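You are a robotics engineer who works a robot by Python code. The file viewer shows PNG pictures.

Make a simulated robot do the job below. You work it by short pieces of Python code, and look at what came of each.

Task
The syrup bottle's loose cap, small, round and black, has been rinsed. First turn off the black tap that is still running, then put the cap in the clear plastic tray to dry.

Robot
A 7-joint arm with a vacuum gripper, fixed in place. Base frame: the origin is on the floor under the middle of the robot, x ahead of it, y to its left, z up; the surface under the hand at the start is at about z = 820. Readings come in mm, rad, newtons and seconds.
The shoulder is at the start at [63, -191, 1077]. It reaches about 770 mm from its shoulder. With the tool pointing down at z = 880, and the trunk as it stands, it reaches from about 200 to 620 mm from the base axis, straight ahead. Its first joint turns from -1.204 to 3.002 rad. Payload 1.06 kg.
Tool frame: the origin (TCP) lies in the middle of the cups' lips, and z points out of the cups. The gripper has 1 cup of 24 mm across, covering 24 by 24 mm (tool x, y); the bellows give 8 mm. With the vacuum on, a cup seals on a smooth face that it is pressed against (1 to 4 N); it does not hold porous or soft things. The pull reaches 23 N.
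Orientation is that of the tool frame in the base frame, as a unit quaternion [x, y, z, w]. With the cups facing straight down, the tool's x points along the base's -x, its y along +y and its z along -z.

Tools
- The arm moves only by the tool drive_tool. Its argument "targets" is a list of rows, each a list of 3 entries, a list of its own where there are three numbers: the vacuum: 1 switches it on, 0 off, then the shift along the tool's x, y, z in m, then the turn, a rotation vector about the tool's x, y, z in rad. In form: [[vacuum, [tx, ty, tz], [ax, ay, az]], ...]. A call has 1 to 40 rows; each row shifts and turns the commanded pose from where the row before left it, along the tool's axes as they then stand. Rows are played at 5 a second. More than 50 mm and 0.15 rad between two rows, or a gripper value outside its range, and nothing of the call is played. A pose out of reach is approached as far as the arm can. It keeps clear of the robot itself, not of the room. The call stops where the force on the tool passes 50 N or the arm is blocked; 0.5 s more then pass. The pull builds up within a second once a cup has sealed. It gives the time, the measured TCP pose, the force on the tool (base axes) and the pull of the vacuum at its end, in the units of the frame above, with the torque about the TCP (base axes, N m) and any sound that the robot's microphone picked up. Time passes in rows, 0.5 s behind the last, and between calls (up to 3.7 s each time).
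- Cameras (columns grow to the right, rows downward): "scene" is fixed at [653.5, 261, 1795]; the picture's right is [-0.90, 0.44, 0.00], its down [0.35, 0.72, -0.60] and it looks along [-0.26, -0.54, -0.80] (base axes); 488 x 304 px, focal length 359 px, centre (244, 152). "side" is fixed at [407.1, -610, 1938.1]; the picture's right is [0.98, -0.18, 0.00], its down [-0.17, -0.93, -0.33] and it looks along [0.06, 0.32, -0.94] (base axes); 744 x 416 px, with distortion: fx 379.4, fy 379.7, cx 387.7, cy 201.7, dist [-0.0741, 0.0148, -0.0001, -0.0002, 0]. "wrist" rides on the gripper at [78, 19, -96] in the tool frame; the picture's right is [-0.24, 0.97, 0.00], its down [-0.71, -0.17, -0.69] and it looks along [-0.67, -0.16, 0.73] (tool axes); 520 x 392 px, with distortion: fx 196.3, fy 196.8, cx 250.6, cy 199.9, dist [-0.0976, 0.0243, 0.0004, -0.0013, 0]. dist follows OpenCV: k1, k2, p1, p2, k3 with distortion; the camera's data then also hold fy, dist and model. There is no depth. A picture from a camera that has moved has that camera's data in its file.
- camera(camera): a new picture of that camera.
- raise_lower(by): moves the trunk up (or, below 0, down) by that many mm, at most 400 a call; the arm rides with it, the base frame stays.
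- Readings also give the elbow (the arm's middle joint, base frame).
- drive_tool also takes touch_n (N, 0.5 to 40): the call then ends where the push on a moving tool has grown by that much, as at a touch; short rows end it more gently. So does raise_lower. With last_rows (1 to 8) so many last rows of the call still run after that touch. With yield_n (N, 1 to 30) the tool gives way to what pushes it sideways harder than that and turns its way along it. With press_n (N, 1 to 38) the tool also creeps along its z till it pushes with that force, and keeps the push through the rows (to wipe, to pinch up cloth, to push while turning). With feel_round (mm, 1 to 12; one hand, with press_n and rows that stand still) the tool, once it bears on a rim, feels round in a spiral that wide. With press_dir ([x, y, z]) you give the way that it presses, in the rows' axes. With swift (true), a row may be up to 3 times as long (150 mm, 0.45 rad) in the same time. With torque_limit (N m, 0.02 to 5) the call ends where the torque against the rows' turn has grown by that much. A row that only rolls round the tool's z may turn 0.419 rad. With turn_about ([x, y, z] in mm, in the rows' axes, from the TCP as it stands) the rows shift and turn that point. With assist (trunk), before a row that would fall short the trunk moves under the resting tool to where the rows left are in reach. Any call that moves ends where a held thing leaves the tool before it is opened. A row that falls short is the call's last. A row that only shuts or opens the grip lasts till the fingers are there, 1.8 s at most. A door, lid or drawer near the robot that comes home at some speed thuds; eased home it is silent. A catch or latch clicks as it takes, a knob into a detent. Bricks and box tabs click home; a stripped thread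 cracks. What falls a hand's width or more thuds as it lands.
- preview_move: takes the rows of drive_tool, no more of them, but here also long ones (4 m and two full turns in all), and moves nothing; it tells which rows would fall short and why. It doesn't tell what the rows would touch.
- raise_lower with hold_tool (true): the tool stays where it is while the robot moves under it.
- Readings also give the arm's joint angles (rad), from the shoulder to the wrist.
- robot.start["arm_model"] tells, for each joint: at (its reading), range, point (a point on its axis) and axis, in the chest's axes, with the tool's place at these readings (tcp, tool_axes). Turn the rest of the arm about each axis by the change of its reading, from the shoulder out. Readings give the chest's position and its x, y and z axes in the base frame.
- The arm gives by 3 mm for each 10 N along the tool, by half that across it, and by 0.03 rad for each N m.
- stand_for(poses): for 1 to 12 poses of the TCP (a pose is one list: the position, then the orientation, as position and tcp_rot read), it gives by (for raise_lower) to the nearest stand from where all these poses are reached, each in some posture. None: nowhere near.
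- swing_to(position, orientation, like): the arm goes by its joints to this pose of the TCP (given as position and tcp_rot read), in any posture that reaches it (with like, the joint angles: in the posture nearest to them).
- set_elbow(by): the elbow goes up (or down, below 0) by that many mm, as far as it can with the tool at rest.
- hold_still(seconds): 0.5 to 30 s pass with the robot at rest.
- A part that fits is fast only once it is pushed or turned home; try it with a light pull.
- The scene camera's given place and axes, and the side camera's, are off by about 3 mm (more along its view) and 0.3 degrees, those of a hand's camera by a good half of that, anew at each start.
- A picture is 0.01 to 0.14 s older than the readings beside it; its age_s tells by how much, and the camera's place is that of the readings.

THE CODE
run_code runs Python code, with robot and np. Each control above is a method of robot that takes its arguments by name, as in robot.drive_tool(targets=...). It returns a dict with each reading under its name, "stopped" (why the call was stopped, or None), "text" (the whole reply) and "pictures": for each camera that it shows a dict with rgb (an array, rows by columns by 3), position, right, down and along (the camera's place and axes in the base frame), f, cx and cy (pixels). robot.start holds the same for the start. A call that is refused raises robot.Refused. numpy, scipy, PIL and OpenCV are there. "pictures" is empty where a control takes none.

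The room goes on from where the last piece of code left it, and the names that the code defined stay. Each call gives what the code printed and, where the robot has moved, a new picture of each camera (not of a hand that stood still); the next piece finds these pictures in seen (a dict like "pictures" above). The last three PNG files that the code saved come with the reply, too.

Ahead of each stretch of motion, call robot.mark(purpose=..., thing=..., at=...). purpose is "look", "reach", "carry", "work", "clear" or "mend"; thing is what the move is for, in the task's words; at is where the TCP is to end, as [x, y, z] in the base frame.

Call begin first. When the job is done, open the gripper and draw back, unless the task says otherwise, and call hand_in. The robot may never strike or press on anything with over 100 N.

Request:
begin()

```text
The code runs in /workdir/runs/start0.
clock: 0.0
position: [341.5, 48.8, 1244.4]
tcp_rot: [0.0, 1.0, 0.0, 0.001]
force: [-0.1, 0.5, 0.4]
moment: [0.0, 0.0, 0.02]
pull: 0.1
joint angles: [2.81, 0.115, -1.21, 1.428, 2.332, -2.011, 1.634]
elbow: [276.5, -198.9, 1290.8]
trunk travel left (down, up): [-371.0, 121.0]
chest position: [46.3, -0.8, 1086.3]
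chest axes: [[0.8836, -0.0002, -0.4682], [0.0002, 1.0, 0.0], [0.4682, -0.0001, 0.8836]]
at 0 s; pictures: scene, wrist, side
```

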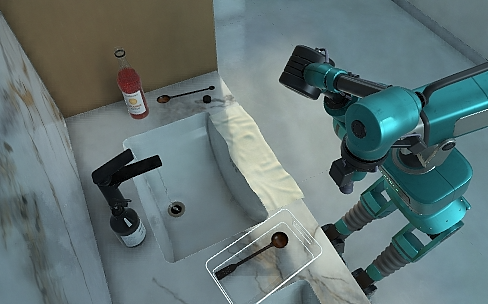

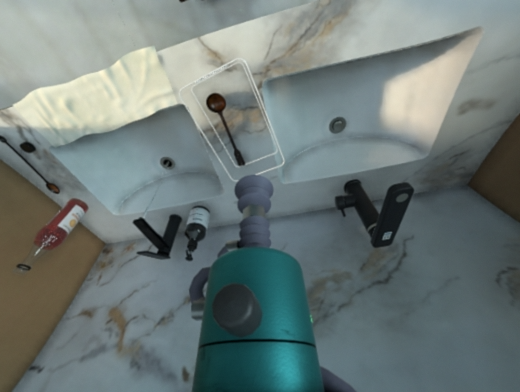

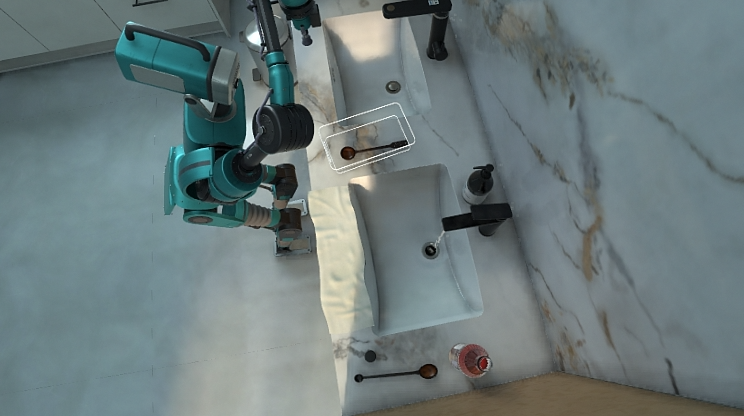

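```python
from PIL import Image
import cv2
print(robot.start.keys())
print(robot.start['text'])
print(robot.start['arm_model'])
P=robot.start['pictures']
for k,v in P.items(): print(k,{a:b for a,b in v.items() if a!='rgb'})
def crop(pic,box,s,name):
    im=Image.fromarray(pic['rgb']).crop(box); im=im.resize((im.width*s,im.height*s),Image.BICUBIC); im.save(name)
crop(P['scene'],(70,120,210,260),7,'a.png')
crop(P['side'],(410,150,540,280),7,'b.png')
crop(P['wrist'],(110,170,240,280),8,'c.png')
```

```text
dict_keys(['stopped', 'text', 'clock', 'position', 'tcp_rot', 'force', 'moment', 'pull', 'joint angles', 'elbow', 'trunk travel left (down, up)', 'chest position', 'chest axes', 'pictures', 'arm_model'])
clock: 0.0
position: [341.5, 48.8, 1244.4]
tcp_rot: [0.0, 1.0, 0.0, 0.001]
force: [-0.1, 0.5, 0.4]
moment: [0.0, 0.0, 0.02]
pull: 0.1
joint angles: [2.81, 0.115, -1.21, 1.428, 2.332, -2.011, 1.634]
elbow: [276.5, -198.9, 1290.8]
trunk travel left (down, up): [-371.0, 121.0]
chest position: [46.3, -0.8, 1086.3]
chest axes: [[0.8836, -0.0002, -0.4682], [0.0002, 1.0, 0.0], [0.4682, -0.0001, 0.8836]]
{'at': [2.8105, 0.11502, -1.21004, 1.42698, 2.33193, -2.00992, 1.63433], 'range': [[-1.15192, 2.96706], [-0.40143, 2.56563], [-2.56563, 2.56563], [0.03491, 2.51327], [-2.86234, 2.86234], [-2.00713, 2.00713], [-3.00197, 3.00197]], 'point': [[20.0, -124.4, 0.0], [20.0, -191.4, 0.0], [49.2, -201.8, 85.0], [108.8, -199.3, 289.5], [97.0, -125.9, 346.4], [102.1, 48.8, 440.2], [127.9, 48.8, 391.6]], 'axis': [[0.0, -1.0, 0.0], [0.9457, 0.0, -0.3251], [0.323, -0.1148, 0.9394], [-0.8979, -0.3507, 0.2659], [-0.2496, 0.9034, 0.3487], [0.8818, 0.0632, 0.4674], [0.4683, -0.0002, -0.8836]], 'slides': [False, False, False, False, False, False, False], 'tcp': [187.8, 48.8, 278.5], 'tool_axes': [[-0.8836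, 0.0002, -0.4683], [0.0003, 1.0, -0.0001], [0.4683, -0.0002, -0.8836]]}
scene {'position': array([ 653.5,  261. , 1795. ]), 'right': array([-0.8987,  0.4386,  0.    ]), 'down': array([ 0.3521,  0.7215, -0.5962]), 'along': array([-0.2615, -0.5358, -0.8028]), 'f': 358.6, 'cx': 244.0, 'cy': 152.0, 'age_s': 0.11}
wrist {'position': array([ 264.7,   68. , 1339.4]), 'right': array([ 0.2361,  0.9718, -0.001 ]), 'down': array([ 0.7077, -0.1713,  0.6855]), 'along': array([ 0.6659, -0.1625, -0.7282]), 'f': 196.3, 'cx': 250.6, 'cy': 199.9, 'fy': 196.8, 'dist': array([-0.0976,  0.0243,  0.0004, -0.0013,  0.    ]), 'model': 'radial', 'age_s': 0.028}
side {'position': array([ 407.1, -610. , 1938.1]), 'right': array([ 0.9829, -0.184 ,  0.    ]), 'down': array([-0.1738, -0.9286, -0.3278]), 'along': array([ 0.0603,  0.3222, -0.9448]), 'f': 379.4, 'cx': 387.7, 'cy': 201.7, 'fy': 379.7, 'dist': array([-0.0741,  0.0148, -0.0001, -0.0002,  0.    ]), 'model': 'radial', 'age_s': 0.106}
at 0 s; pictures: a.png, b.png, c.png
```

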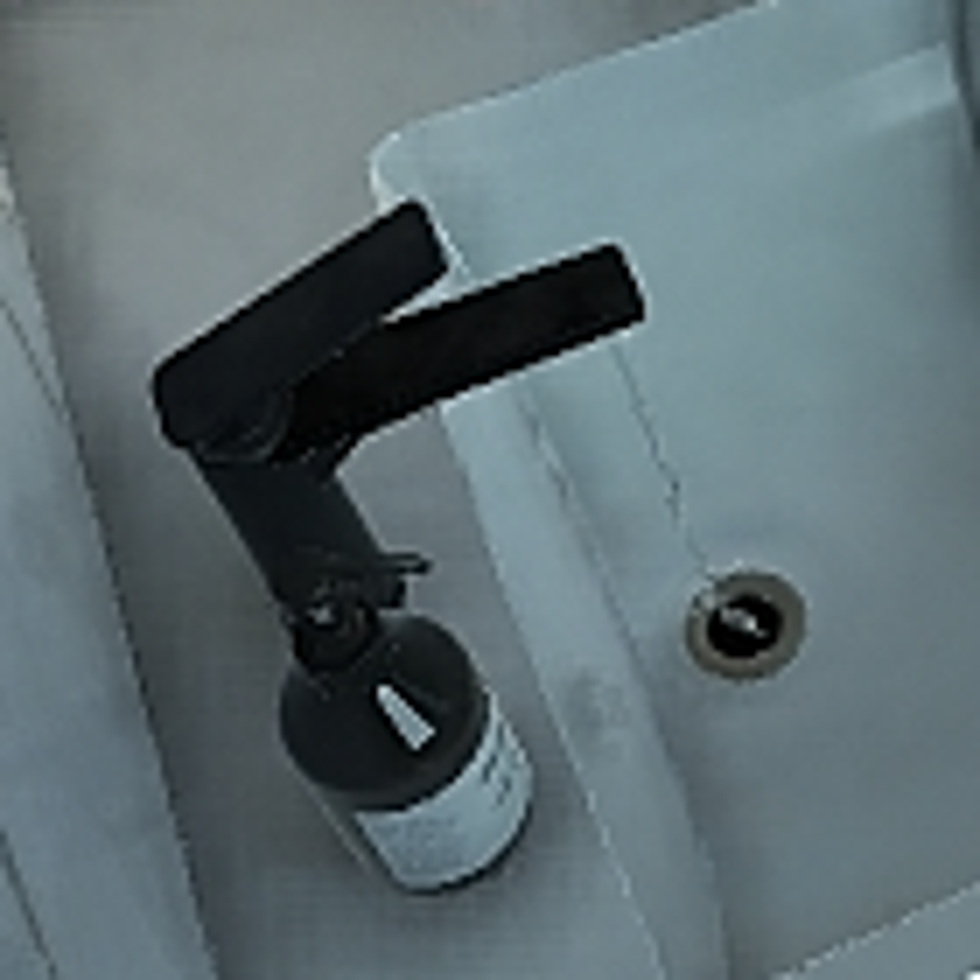

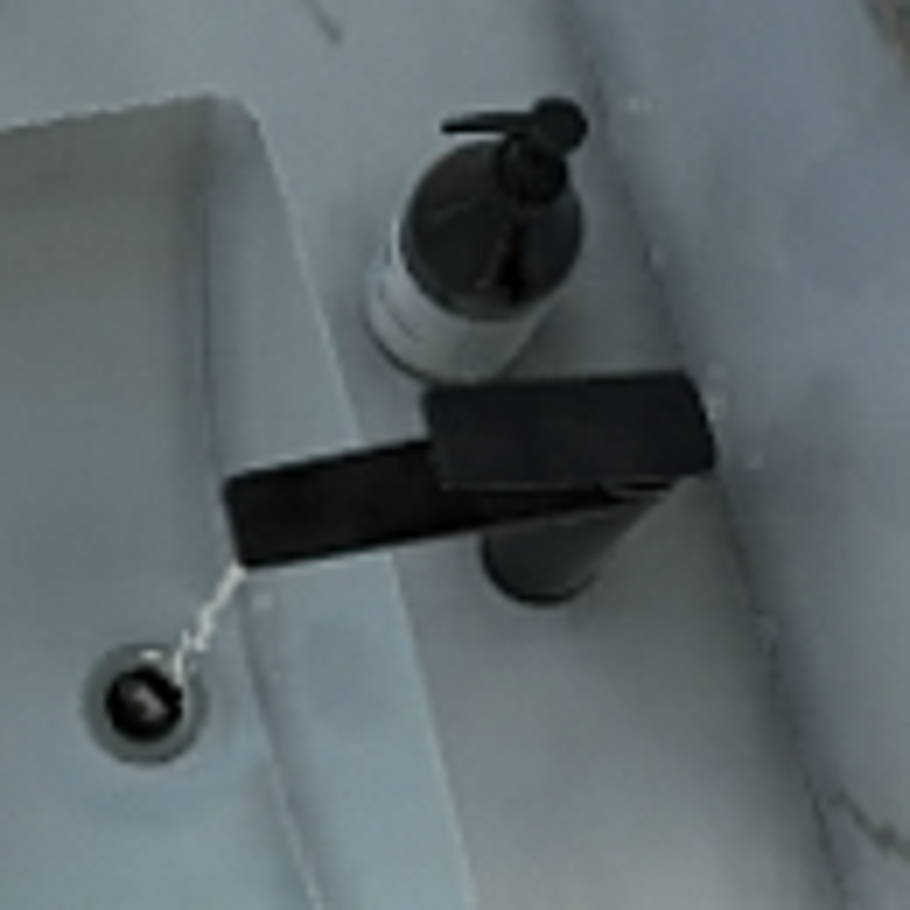

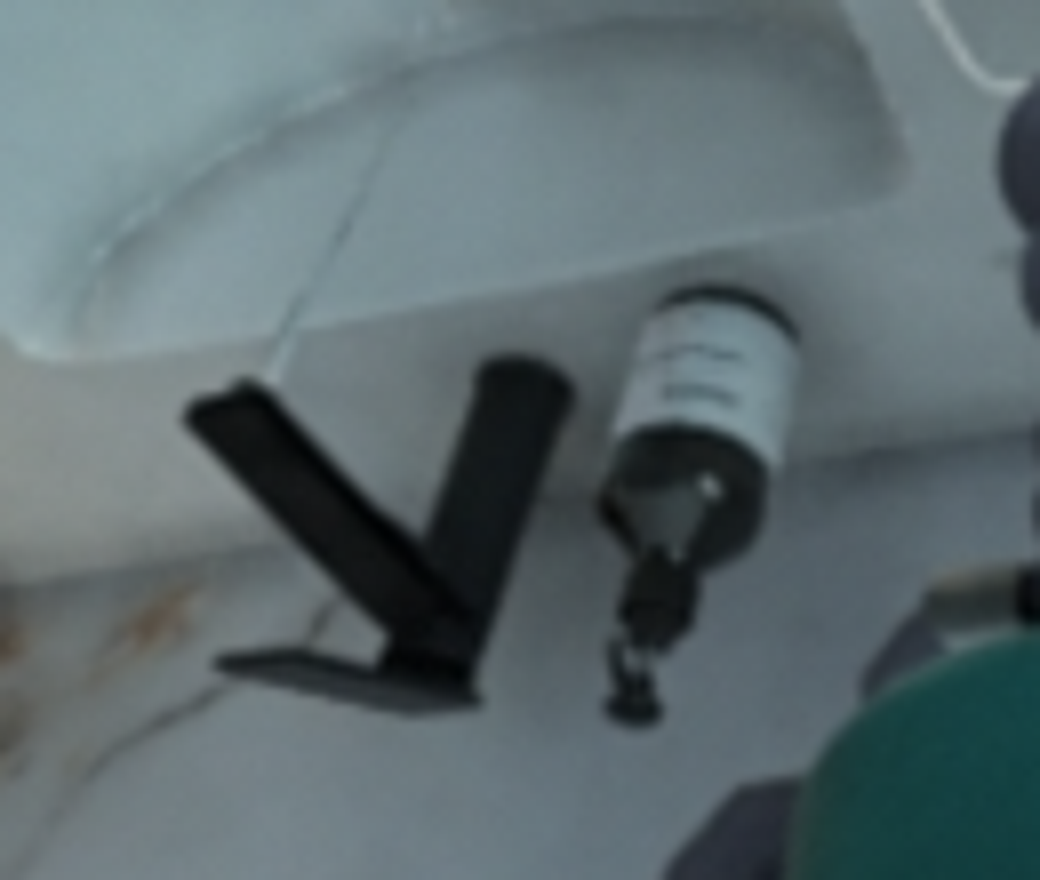

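```python
from scipy.spatial.transform import Rotation as Rot
def ray(c,u,v):
    K=np.array([[c['f'],0,c['cx']],[0,c.get('fy',c['f']),c['cy']],[0,0,1]])
    d=c.get('dist'); d=np.zeros(5) if d is None else np.array(d,float)
    x,y=cv2.undistortPointsIter(np.array([[[u,v]]],float),K,d,None,None,(3,100,1e-9))[0,0]
    r=x*np.array(c['right'])+y*np.array(c['down'])+np.array(c['along'])
    return np.array(c['position'],float),r/np.linalg.norm(r)
def proj(c,p):
    q=np.atleast_2d(p)-c['position']; q=np.stack([q@c['right'],q@c['down'],q@c['along']],1)
    K=np.array([[c['f'],0,c['cx']],[0,c.get('fy',c['f']),c['cy']],[0,0,1]])
    d=c.get('dist'); d=np.zeros(5) if d is None else np.array(d,float)
    return cv2.projectPoints(q,np.zeros(3),np.zeros(3),K,d)[0][:,0].squeeze()
def tri(*obs):
    A=np.zeros((3,3));b=np.zeros(3)
    for c,u,v in obs:
        o,r=ray(c,u,v);M=np.eye(3)-np.outer(r,r);A+=M;b+=M@o
    p=np.linalg.solve(A,b)
    return p.round(1),[ (proj(c,p)-[u,v]).round(1) for c,u,v in obs]
def onz(c,u,v,z):
    o,r=ray(c,u,v);return (o+r*(z-o[2])/r[2]).round(1)
S,D,W=P['scene'],P['side'],P['wrist']
s=lambda x,y:(S,70+x/7-.5,120+y/7-.5)
d=lambda x,y:(D,410+x/7-.5,150+y/7-.5)
w=lambda x,y:(W,110+x/8-.5,170+y/8-.5)
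print('lever tip -y',tri(s(418,195),d(443,488),w(213,662)))
print('lever tip +y',tri(s(452,268),d(420,388),w(298,648)))
print('lever back -y',tri(s(148,378),d(718,470),w(410,716)))
print('lever back +y',tri(s(178,450),d(692,370),w(484,703)))
print('spout tip -y',tri(s(620,240),d(245,570),w(183,412)))
print('spout tip +y',tri(s(650,316),d(220,480),w(245,382)))
print('drain',tri(s(745,625),d(144,704),(W,167,162)))
crop(S,(110,40,250,130),7,'a.png')
crop(D,(320,320,510,410),6,'b.png')
crop(W,(0,100,110,290),5,'c.png')
```

```text
lever tip -y (array([ 670.2, -387. , 1036. ]), [array([2.1, 1.2]), array([ 2.4, -0.3]), array([-1.4,  0.3])])
lever tip +y (array([ 669.7, -348.9, 1035.4]), [array([1.5, 1.4]), array([ 1.5, -0.1]), array([-1.4,  0.4])])
lever back -y (array([ 787.1, -388. ,  990.4]), [array([2. , 0.4]), array([ 2.1, -0.3]), array([-0.5, -0. ])])
lever back +y (array([ 785.2, -349.1,  991.4]), [array([1.5, 0.8]), array([1. , 0.2]), array([-0.5,  0.5])])
spout tip -y (array([ 605.9, -387.3,  967.3]), [array([1.4, 1.4]), array([ 1.6, -0.1]), array([-1.7,  0.3])])
spout tip +y (array([ 603.8, -352.1,  963.1]), [array([2. , 0.2]), array([1.1, 0.8]), array([0.4, 0.8])])
drain (array([ 603.8, -373.9,  654.6]), [array([2., 1.]), array([1.3, 0.4]), array([-0.7,  0.7])])
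at 0 s; pictures: a.png, b.png, c.png
```

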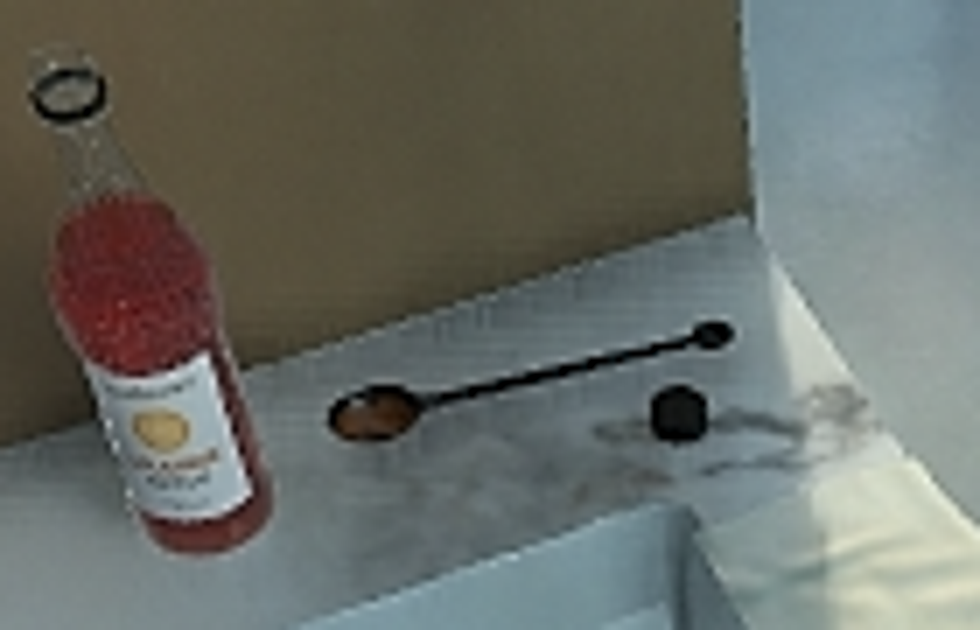

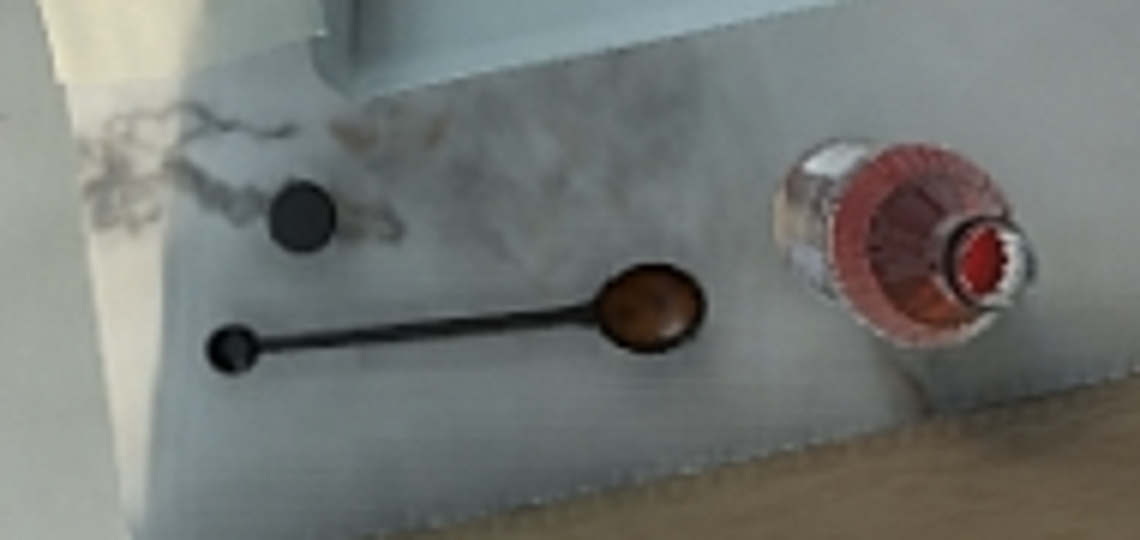

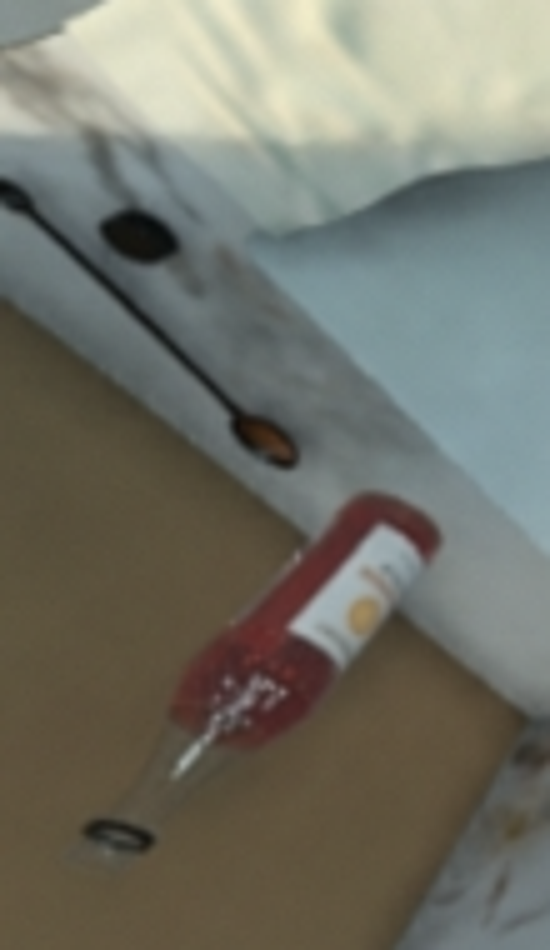

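```python
s=lambda x,y:(S,110+x/7,40+y/7)
d=lambda x,y:(D,320+x/6,320+y/6)
w=lambda x,y:(W,0+x/5,100+y/5)
print('cap',tri(s(679,413),d(302,216),w(139,236)))
print('spoon bowl',tri(s(374,413),d(651,308),w(266,441)))
print('spoon end',tri(s(712,334),d(233,349),w(8,195)))
print('ring',tri(s(69,96),d(985,262),w(119,836)))
print('wall corner', onz(*s(745,215),820), onz(*d(1140,370),820), onz(*d(340,538),820), onz(D,552,373,820), onz(D,490,160,820))
crop(S,(190,190,340,304),7,'a.png')
crop(D,(300,85,440,190),7,'b.png')
crop(W,(160,40,320,220),6,'c.png')
```

```text
cap (array([ 352.9, -664. ,  828.7]), [array([1. , 0.6]), array([1.5, 0.2]), array([-1.4,  0.1])])
spoon bowl (array([ 501.3, -731.4,  833. ]), [array([0.9, 0.7]), array([ 1.7, -0. ]), array([-1.2, -0. ])])
spoon end (array([ 312.7, -714.4,  827.6]), [array([0.9, 0.5]), array([1.7, 0.1]), array([-1.7, -0.2])])
ring (array([ 599. , -711. , 1090.4]), [array([1.2, 0.4]), array([ 2.4, -0.3]), array([-1.1, -0.1])])
wall corner [ 256.  -809.5  820. ] [ 711.5 -802.   820. ] [ 341.5 -800.6  820. ] [ 832.9 -804.7  820. ] [ 833.2 -148.7  820. ]
at 0 s; pictures: a.png, b.png, c.png
```

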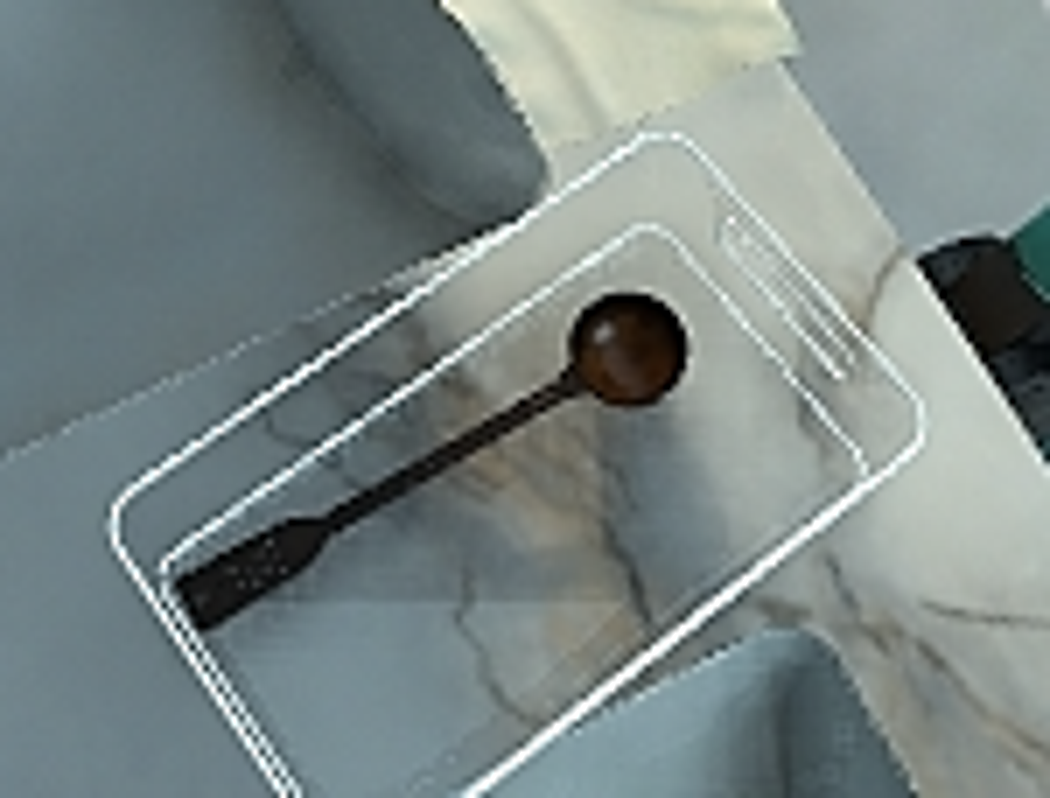

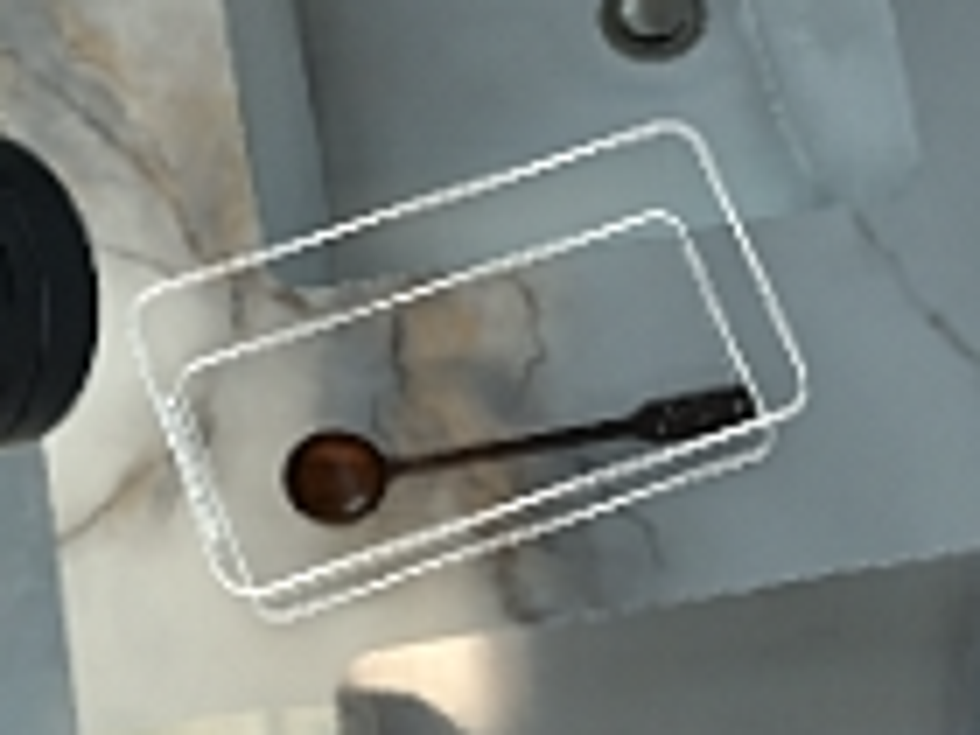

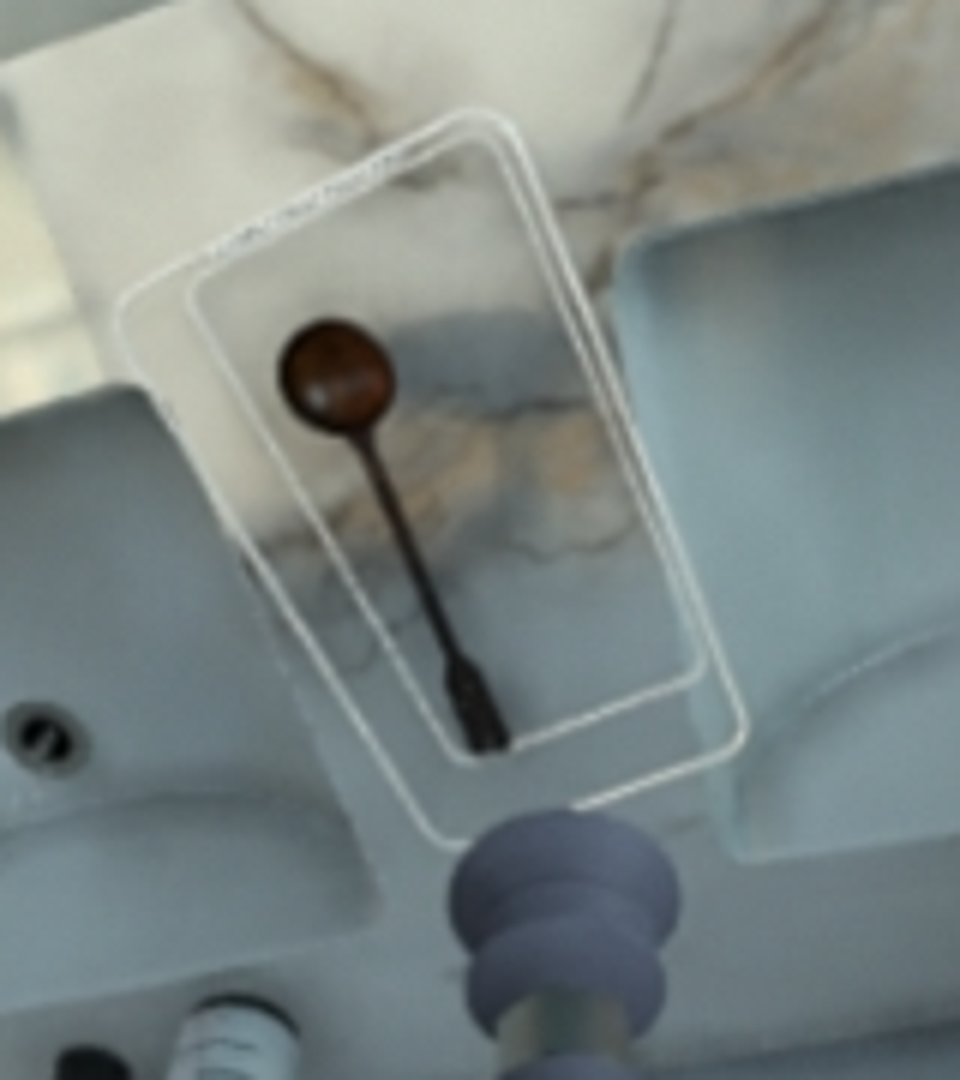

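```python
s=lambda x,y:(S,190+x/7,190+y/7)
d=lambda x,y:(D,300+x/7,85+y/7)
w=lambda x,y:(W,160+x/6,40+y/6)
print('rim near -y',tri(s(665,133),d(237,592),w(122,308)))
print('rim near +y',tri(s(922,432),d(137,305),w(487,112)))
print('rim far -y',tri(s(113,515),d(801,402),w(443,843)))
print('rim far +y',tri(d(685,125),w(742,745)))
print('bot near -y',tri(s(650,226),d(275,615),w(192,288)))
print('bot near +y',tri(d(182,378),w(480,134)))
print('bot far -y',tri(s(163,570),d(770,448),w(463,762)))
print('bot far +y',tri(d(670,213),w(702,675)))
print('bowl',tri(s(628,349),d(335,476),w(337,377)))
print('handle end',tri(s(188,607),d(752,402),w(490,750)))
print('soap top',tri((S,70+325/7,120+612/7),(D,410+560/7,150+124/7),(W,110+633/8,170+712/8)))
crop(D,(370,0,470,100),8,'a.png')
crop(W,(310,100,440,260),6,'b.png')
crop(D,(230,0,350,190),5,'c.png')
def Q(yaw=0,pitch=0):
    # tool down, leaned so that it points toward +x(yawed) by pitch
    return Rot.from_euler('z',yaw)*Rot.from_euler('y',-pitch)*Rot.from_quat([0,1,0,0])
for name,p in [('tap',[690,-368,1030]),('tapup',[690,-368,1080]),('tapdown',[690,-368,990]),('cap',[353,-664,830]),('tray',[450,0,835])]:
    for pitch in (0,0.2,0.35):
        print(name,pitch,[robot.stand_for(poses=[p+list(Q(y,pitch).as_quat())]).get('by') for y in (-1.2,-.6,0,.6)])
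```

```text
rim near -y (array([ 335.1, -114.4,  873.1]), [array([1.5, 1.3]), array([ 1.1, -0. ]), array([-2.4,  0.3])])
rim near +y (array([309.6,  35.3, 874. ]), [array([1.6, 0.3]), array([1. , 0.1]), array([-1.1,  0.2])])
rim far -y (array([598. , -68.5, 876.1]), [array([1.3, 0.6]), array([ 1.3, -0.6]), array([-1.3, -0.3])])
rim far +y (array([572.8,  84.2, 878.2]), [array([ 0.6, -0.9]), array([-0.9, -0.9])])
bot near -y (array([ 344.9, -103. ,  818. ]), [array([1. , 1.1]), array([ 0.4, -0. ]), array([-1.6,  0.5])])
bot near +y (array([319.4,  28.6, 816.1]), [array([ 0.6, -0.3]), array([-0.5, -1. ])])
bot far -y (array([587.7, -59.9, 821.1]), [array([0.6, 0.9]), array([ 0.9, -1. ]), array([-1.7, -0.6])])
bot far +y (array([564.8,  72.3, 823. ]), [array([ 0.6, -0.8]), array([-0.8, -0.9])])
bowl (array([385.7, -51.3, 843.9]), [array([1.4, 0.8]), array([ 1.2, -0.2]), array([-1.7, -0.1])])
handle end (array([582.8, -40.8, 827.6]), [array([1.3, 0.5]), array([ 1. , -0.2]), array([-0.9,  0. ])])
soap top (array([ 752.6, -248.8, 1019.5]), [array([-1.3, -2.1]), array([ 0.2, -1.4]), array([ 0.5, -1.8])])
tap 0 [None, None, None, None]
tap 0.2 [None, None, None, None]
tap 0.35 [None, None, None, None]
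tapup 0 [None, None, None, None]
tapup 0.2 [None, None, None, None]
tapup 0.35 [None, None, None, None]
tapdown 0 [None, None, None, None]
tapdown 0.2 [None, None, None, None]
tapdown 0.35 [None, None, None, None]
cap 0 [-100.0, -100.0, -100.0, -100.0]
cap 0.2 [-100.0, -100.0, -100.0, -100.0]
cap 0.35 [-100.0, -100.0, -100.0, -100.0]
tray 0 [0.0, 0.0, 0.0, 0.0]
tray 0.2 [0.0, 0.0, 0.0, 0.0]
tray 0.35 [0.0, 0.0, 0.0, 0.0]
at 6 s; pictures: scene, wrist, side, a.png, b.png, c.png
```

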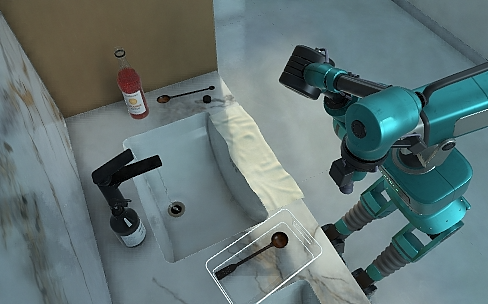

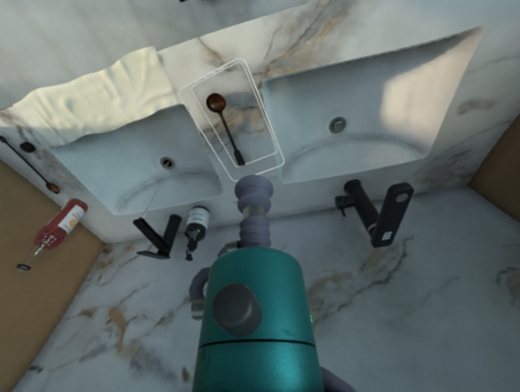

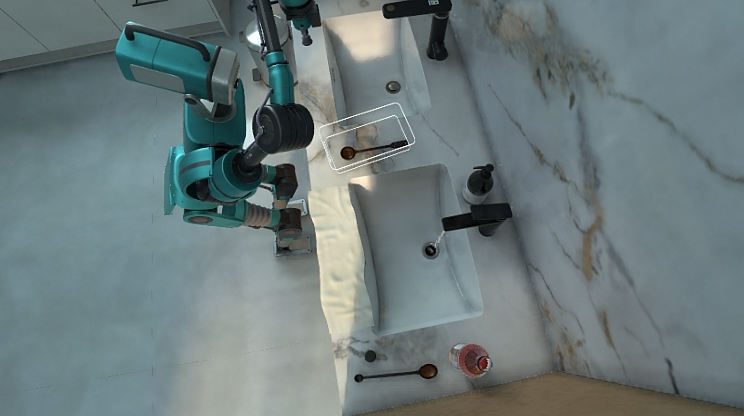

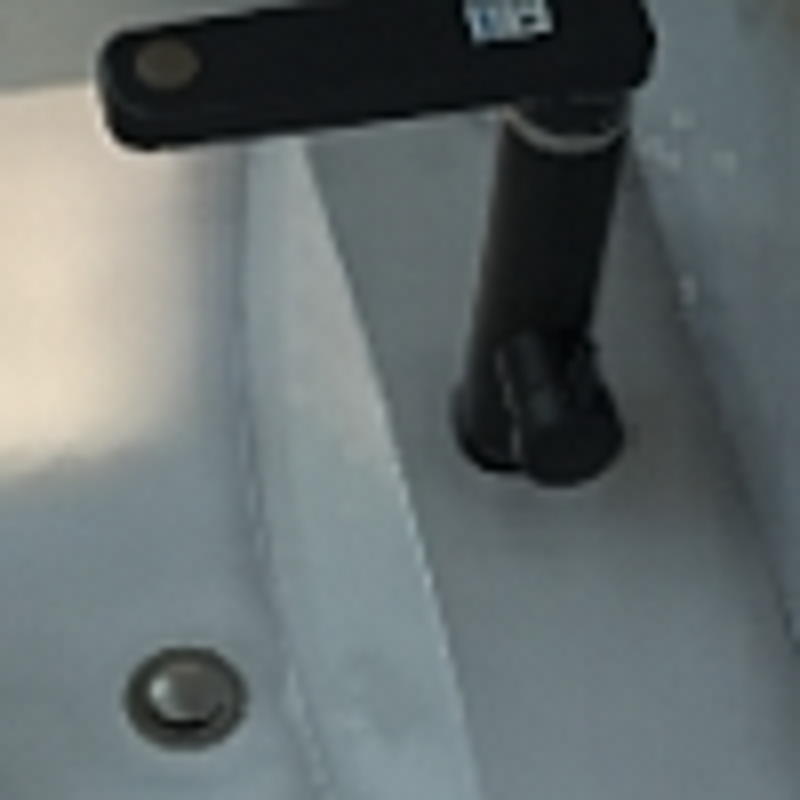

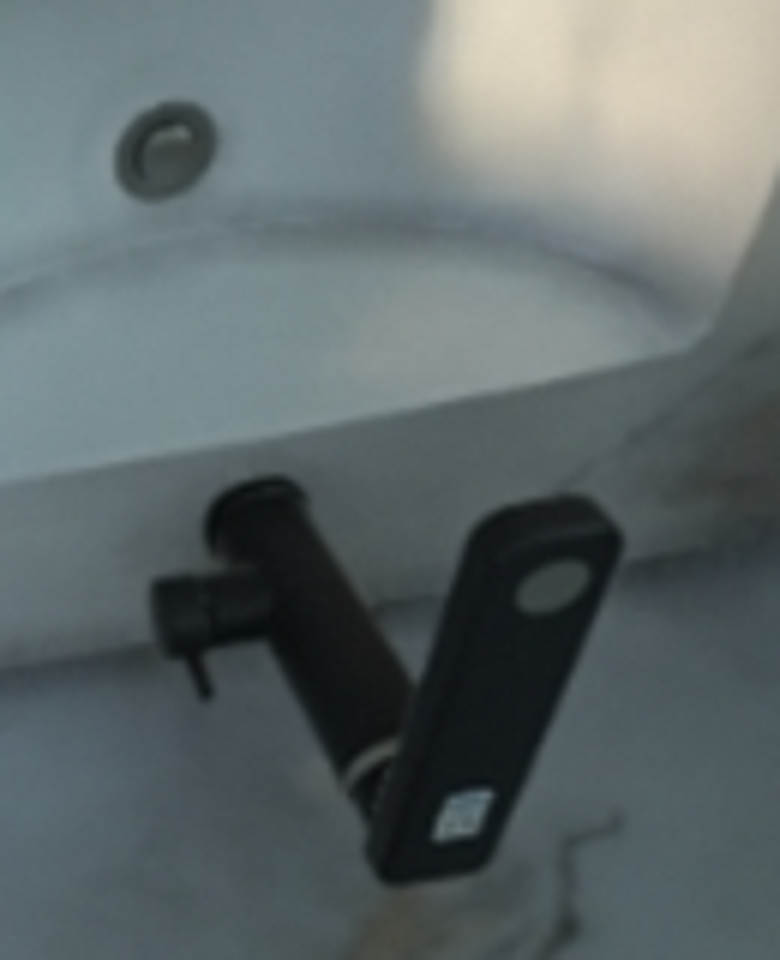

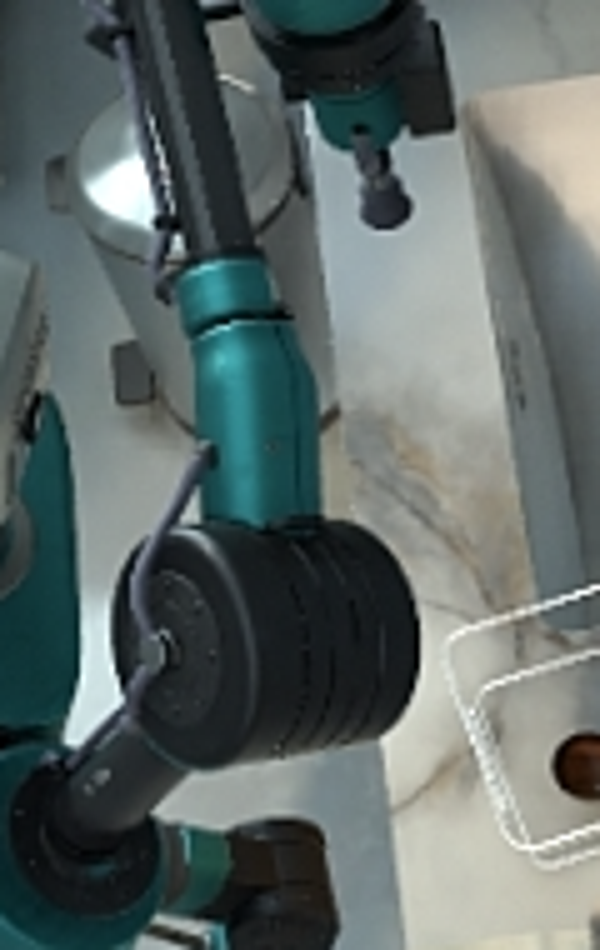

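```python
for name,p in [('tap',[690,-368,1030]),('tapup',[680,-368,1080]),('tapdown',[690,-368,985])]:
    for pitch in (0.45,0.55,0.65,0.8):
        print(name,pitch,[robot.stand_for(poses=[p+list(Q(y,pitch).as_quat())]).get('by') for y in (-.28,0)])
print(robot.stand_for(poses=[[690,-368,985]+list(Q(-.28,.6).as_quat()),[353,-664,830]+list(Q(-1,0).as_quat()),[353,-664,930]+list(Q(-1,0).as_quat()),[450,10,830]+list(Q(0,0).as_quat())])['text'])
for z in (830,860,900,950): print(z,robot.stand_for(poses=[[353,-664,z]+list(Q(-1,0).as_quat())])['text'])
```

```text
tap 0.45 [None, None]
tap 0.55 [None, None]
tap 0.65 [0.0, 0.0]
tap 0.8 [0.0, 0.0]
tapup 0.45 [None, None]
tapup 0.55 [None, None]
tapup 0.65 [0.0, 0.0]
tapup 0.8 [0.0, 0.0]
tapdown 0.45 [None, None]
tapdown 0.55 [0.0, 0.0]
tapdown 0.65 [0.0, 0.0]
tapdown 0.8 [0.0, 0.0]
by: 0.0
830 by: -100.0
860 by: -100.0
900 by: 0.0
950 by: 0.0
at 11 s; pictures: scene, wrist, side
```

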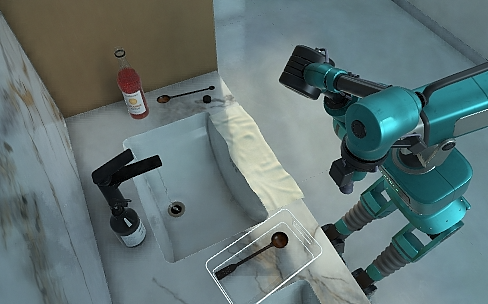

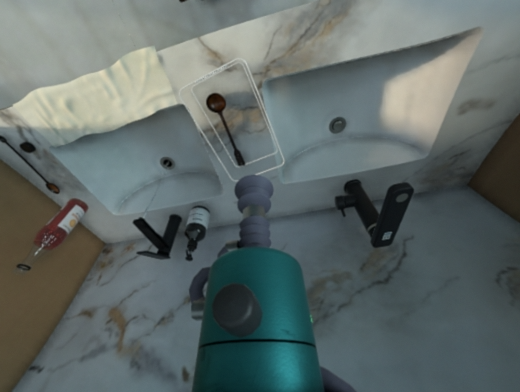

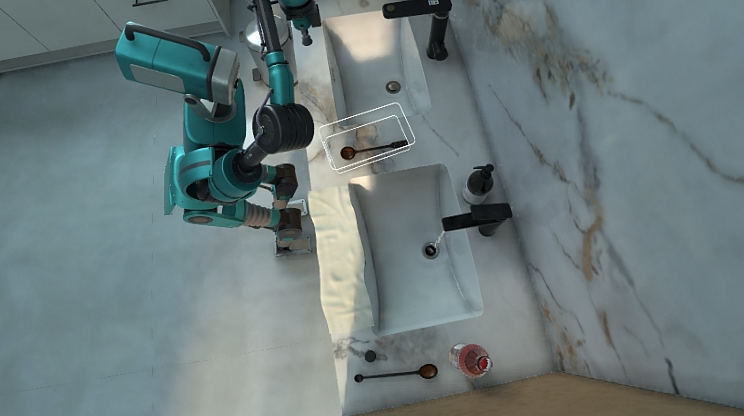

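```python
from scipy.spatial.transform import Slerp
from scipy.interpolate import CubicSpline
state={'p':np.array(robot.start['position'],float),'R':Rot.from_quat(robot.start['tcp_rot'])}
def rows_from(poses,vac,p0=None,R0=None):
    p=state['p'] if p0 is None else np.array(p0,float); R=state['R'] if R0 is None else R0
    out=[]
    for i,(p1,R1) in enumerate(poses):
        v=vac[i] if isinstance(vac,(list,tuple)) else vac
        out.append([v,[float(a) for a in R.inv().apply(np.array(p1)-p)/1000],[float(a) for a in (R.inv()*R1).as_rotvec()]])
        p,R=np.array(p1,float),R1
    return out
def ease(n,a=0.25):
    t=(np.arange(n)+.5)/n; v=np.minimum(1,np.minimum(t,1-t)/a); v=np.sin(v*np.pi/2); return np.cumsum(v)/v.sum()
def bez(pts,t):
    pts=[np.array(p,float) for p in pts]
    while len(pts)>1: pts=[(1-t)*a+t*b for a,b in zip(pts[:-1],pts[1:])]
    return pts[0]
def path(ctrl,R1,step=42,p0=None,R0=None,rwin=(0,1),nmin=2):
    p0=state['p'] if p0 is None else p0; R0=state['R'] if R0 is None else R0
    ts=np.linspace(0,1,400); C=np.array([bez([p0]+list(ctrl),t) for t in ts]); L=np.r_[0,np.cumsum(np.linalg.norm(np.diff(C,axis=0),axis=1))]
    sl=Slerp([0,1],Rot.concatenate([R0,R1]))
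    for n in range(nmin,41):
        e=ease(n); ps=[]
        for u in e:
            k=np.clip((u-rwin[0])/(rwin[1]-rwin[0]),0,1)
            ps.append((np.array([np.interp(u*L[-1],L,C[:,i]) for i in range(3)]),sl(k)))
        r=rows_from(ps,0,p0,R0)
        if max(np.linalg.norm(x[1]) for x in r)*1000<=step and max(np.linalg.norm(x[2]) for x in r)<=0.13: return ps
    raise Exception('too long')
def upd(r):
    state['p']=np.array(r['position'],float); state['R']=Rot.from_quat(r['tcp_rot']); state['last']=r; print(r['text'])
Rt=Q(-.25,.7)
ps=path([[520,-200,1230],[670,-355,1150],[690,-368,1080]],Rt)
rows=rows_from(ps,0)
more=[(np.array([697,-369,1040.]),Rt),(np.array([688,-369,995.]),Rt)]
print(len(rows)); print(robot.preview_move(targets=rows_from(ps+more,0))['text'])
```

```text
17
every row is in reach
at 14 s; pictures: scene, wrist, side
```

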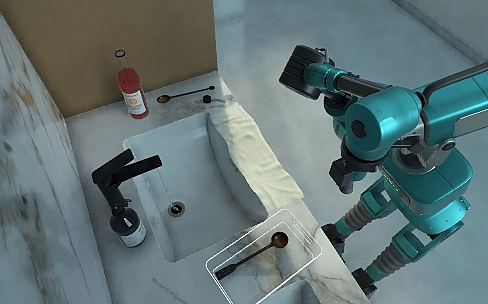

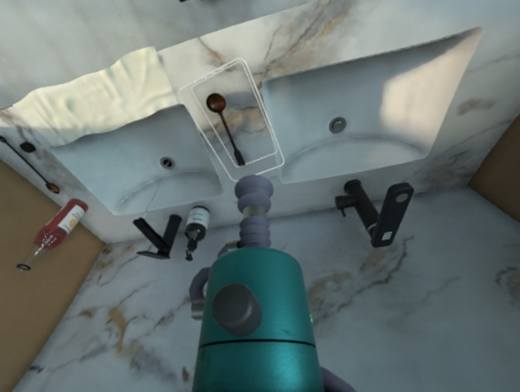

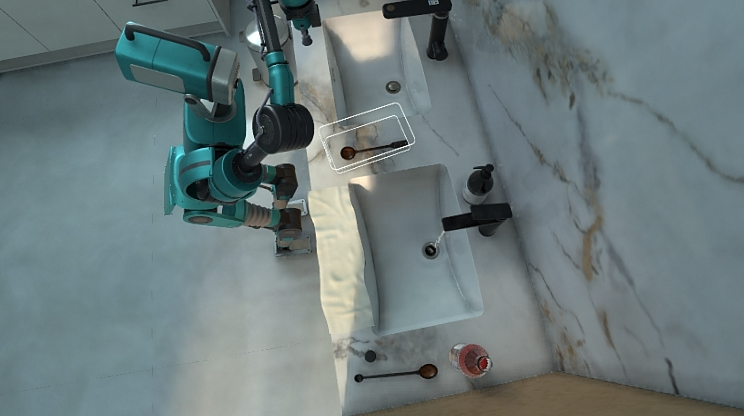

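```python
Rt=Q(-.25,.68)
ps=path([[520,-200,1230],[672,-357,1150],[692,-368,1073]],Rt)
more=[(np.array([700,-369,1040.]),Rt),(np.array([692,-369,995.]),Rt)]
t=robot.preview_move(targets=rows_from(ps+more,0))['text']; print(t)
if t.startswith('every'):
    robot.mark(purpose='reach',thing='black tap that is still running',at=[692,-368,1073])
    upd(robot.drive_tool(targets=rows_from(ps,0)))
```

```text
every row is in reach
clock: 22.2
position: [692.0, -368.5, 1072.2]
tcp_rot: [0.117, 0.936, -0.041, 0.33]
force: [0.2, -0.5, -0.7]
moment: [0.0, -0.02, 0.0]
pull: 0.0
joint angles: [2.274, 0.719, -1.559, 1.112, 1.239, -1.239, 0.675]
elbow: [304.1, -367.8, 1135.9]
joints allow a turn about the tool's z of: [2.443, -3.665]
trunk travel left (down, up): [-371.0, 121.0]
chest position: [45.2, 0.5, 1086.3]
chest axes: [[0.8843, 0.0, -0.467], [0.0, 1.0, 0.0], [0.467, 0.0, 0.8843]]
at 22 s; pictures: scene, wrist, side
```

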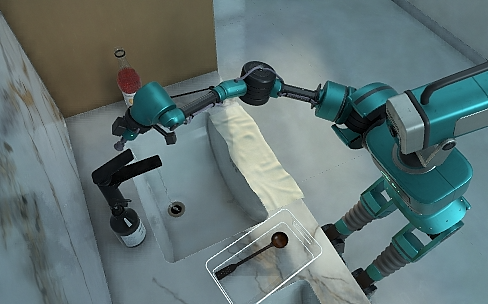

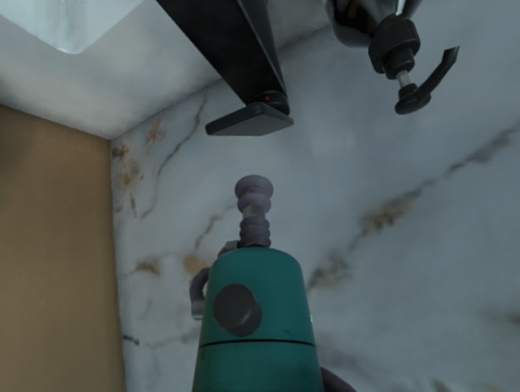

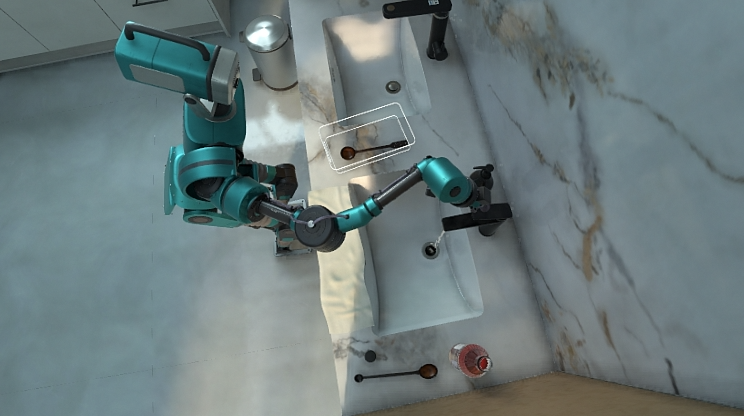

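```python
P1=dict(seen); W1=P1['wrist']
def cropg(pic,box,s,name,g=0.6,pts=None):
    a=(255*(pic['rgb']/255.)**g).astype(np.uint8)
    im=Image.fromarray(a).crop(box); im=np.array(im.resize((im.width*s,im.height*s),Image.BICUBIC))
    if pts is not None:
        for u,v in np.atleast_2d(proj(pic,np.array(pts,float))):
            cv2.circle(im,(int((u-box[0])*s),int((v-box[1])*s)),3,(255,0,0),-1)
    Image.fromarray(im).save(name)
lev=[[670,-387,1036],[670,-349,1035.4],[787,-388,990.4],[785,-349,991.4]]
rim=[state['p']+state['R'].apply([12*np.cos(a),12*np.sin(a),0]) for a in np.linspace(0,6.28,16)]
cropg(W1,(180,70,320,230),7,'a.png',pts=lev+rim)
cropg(P1['scene'],(80,110,180,210),9,'b.png',pts=lev+rim)
cropg(P1['side'],(430,160,530,250),9,'c.png',pts=lev+rim)
print(W1['position'])
```

```text
[ 580.3 -319.7 1097.8]
at 22 s; pictures: a.png, b.png, c.png
```

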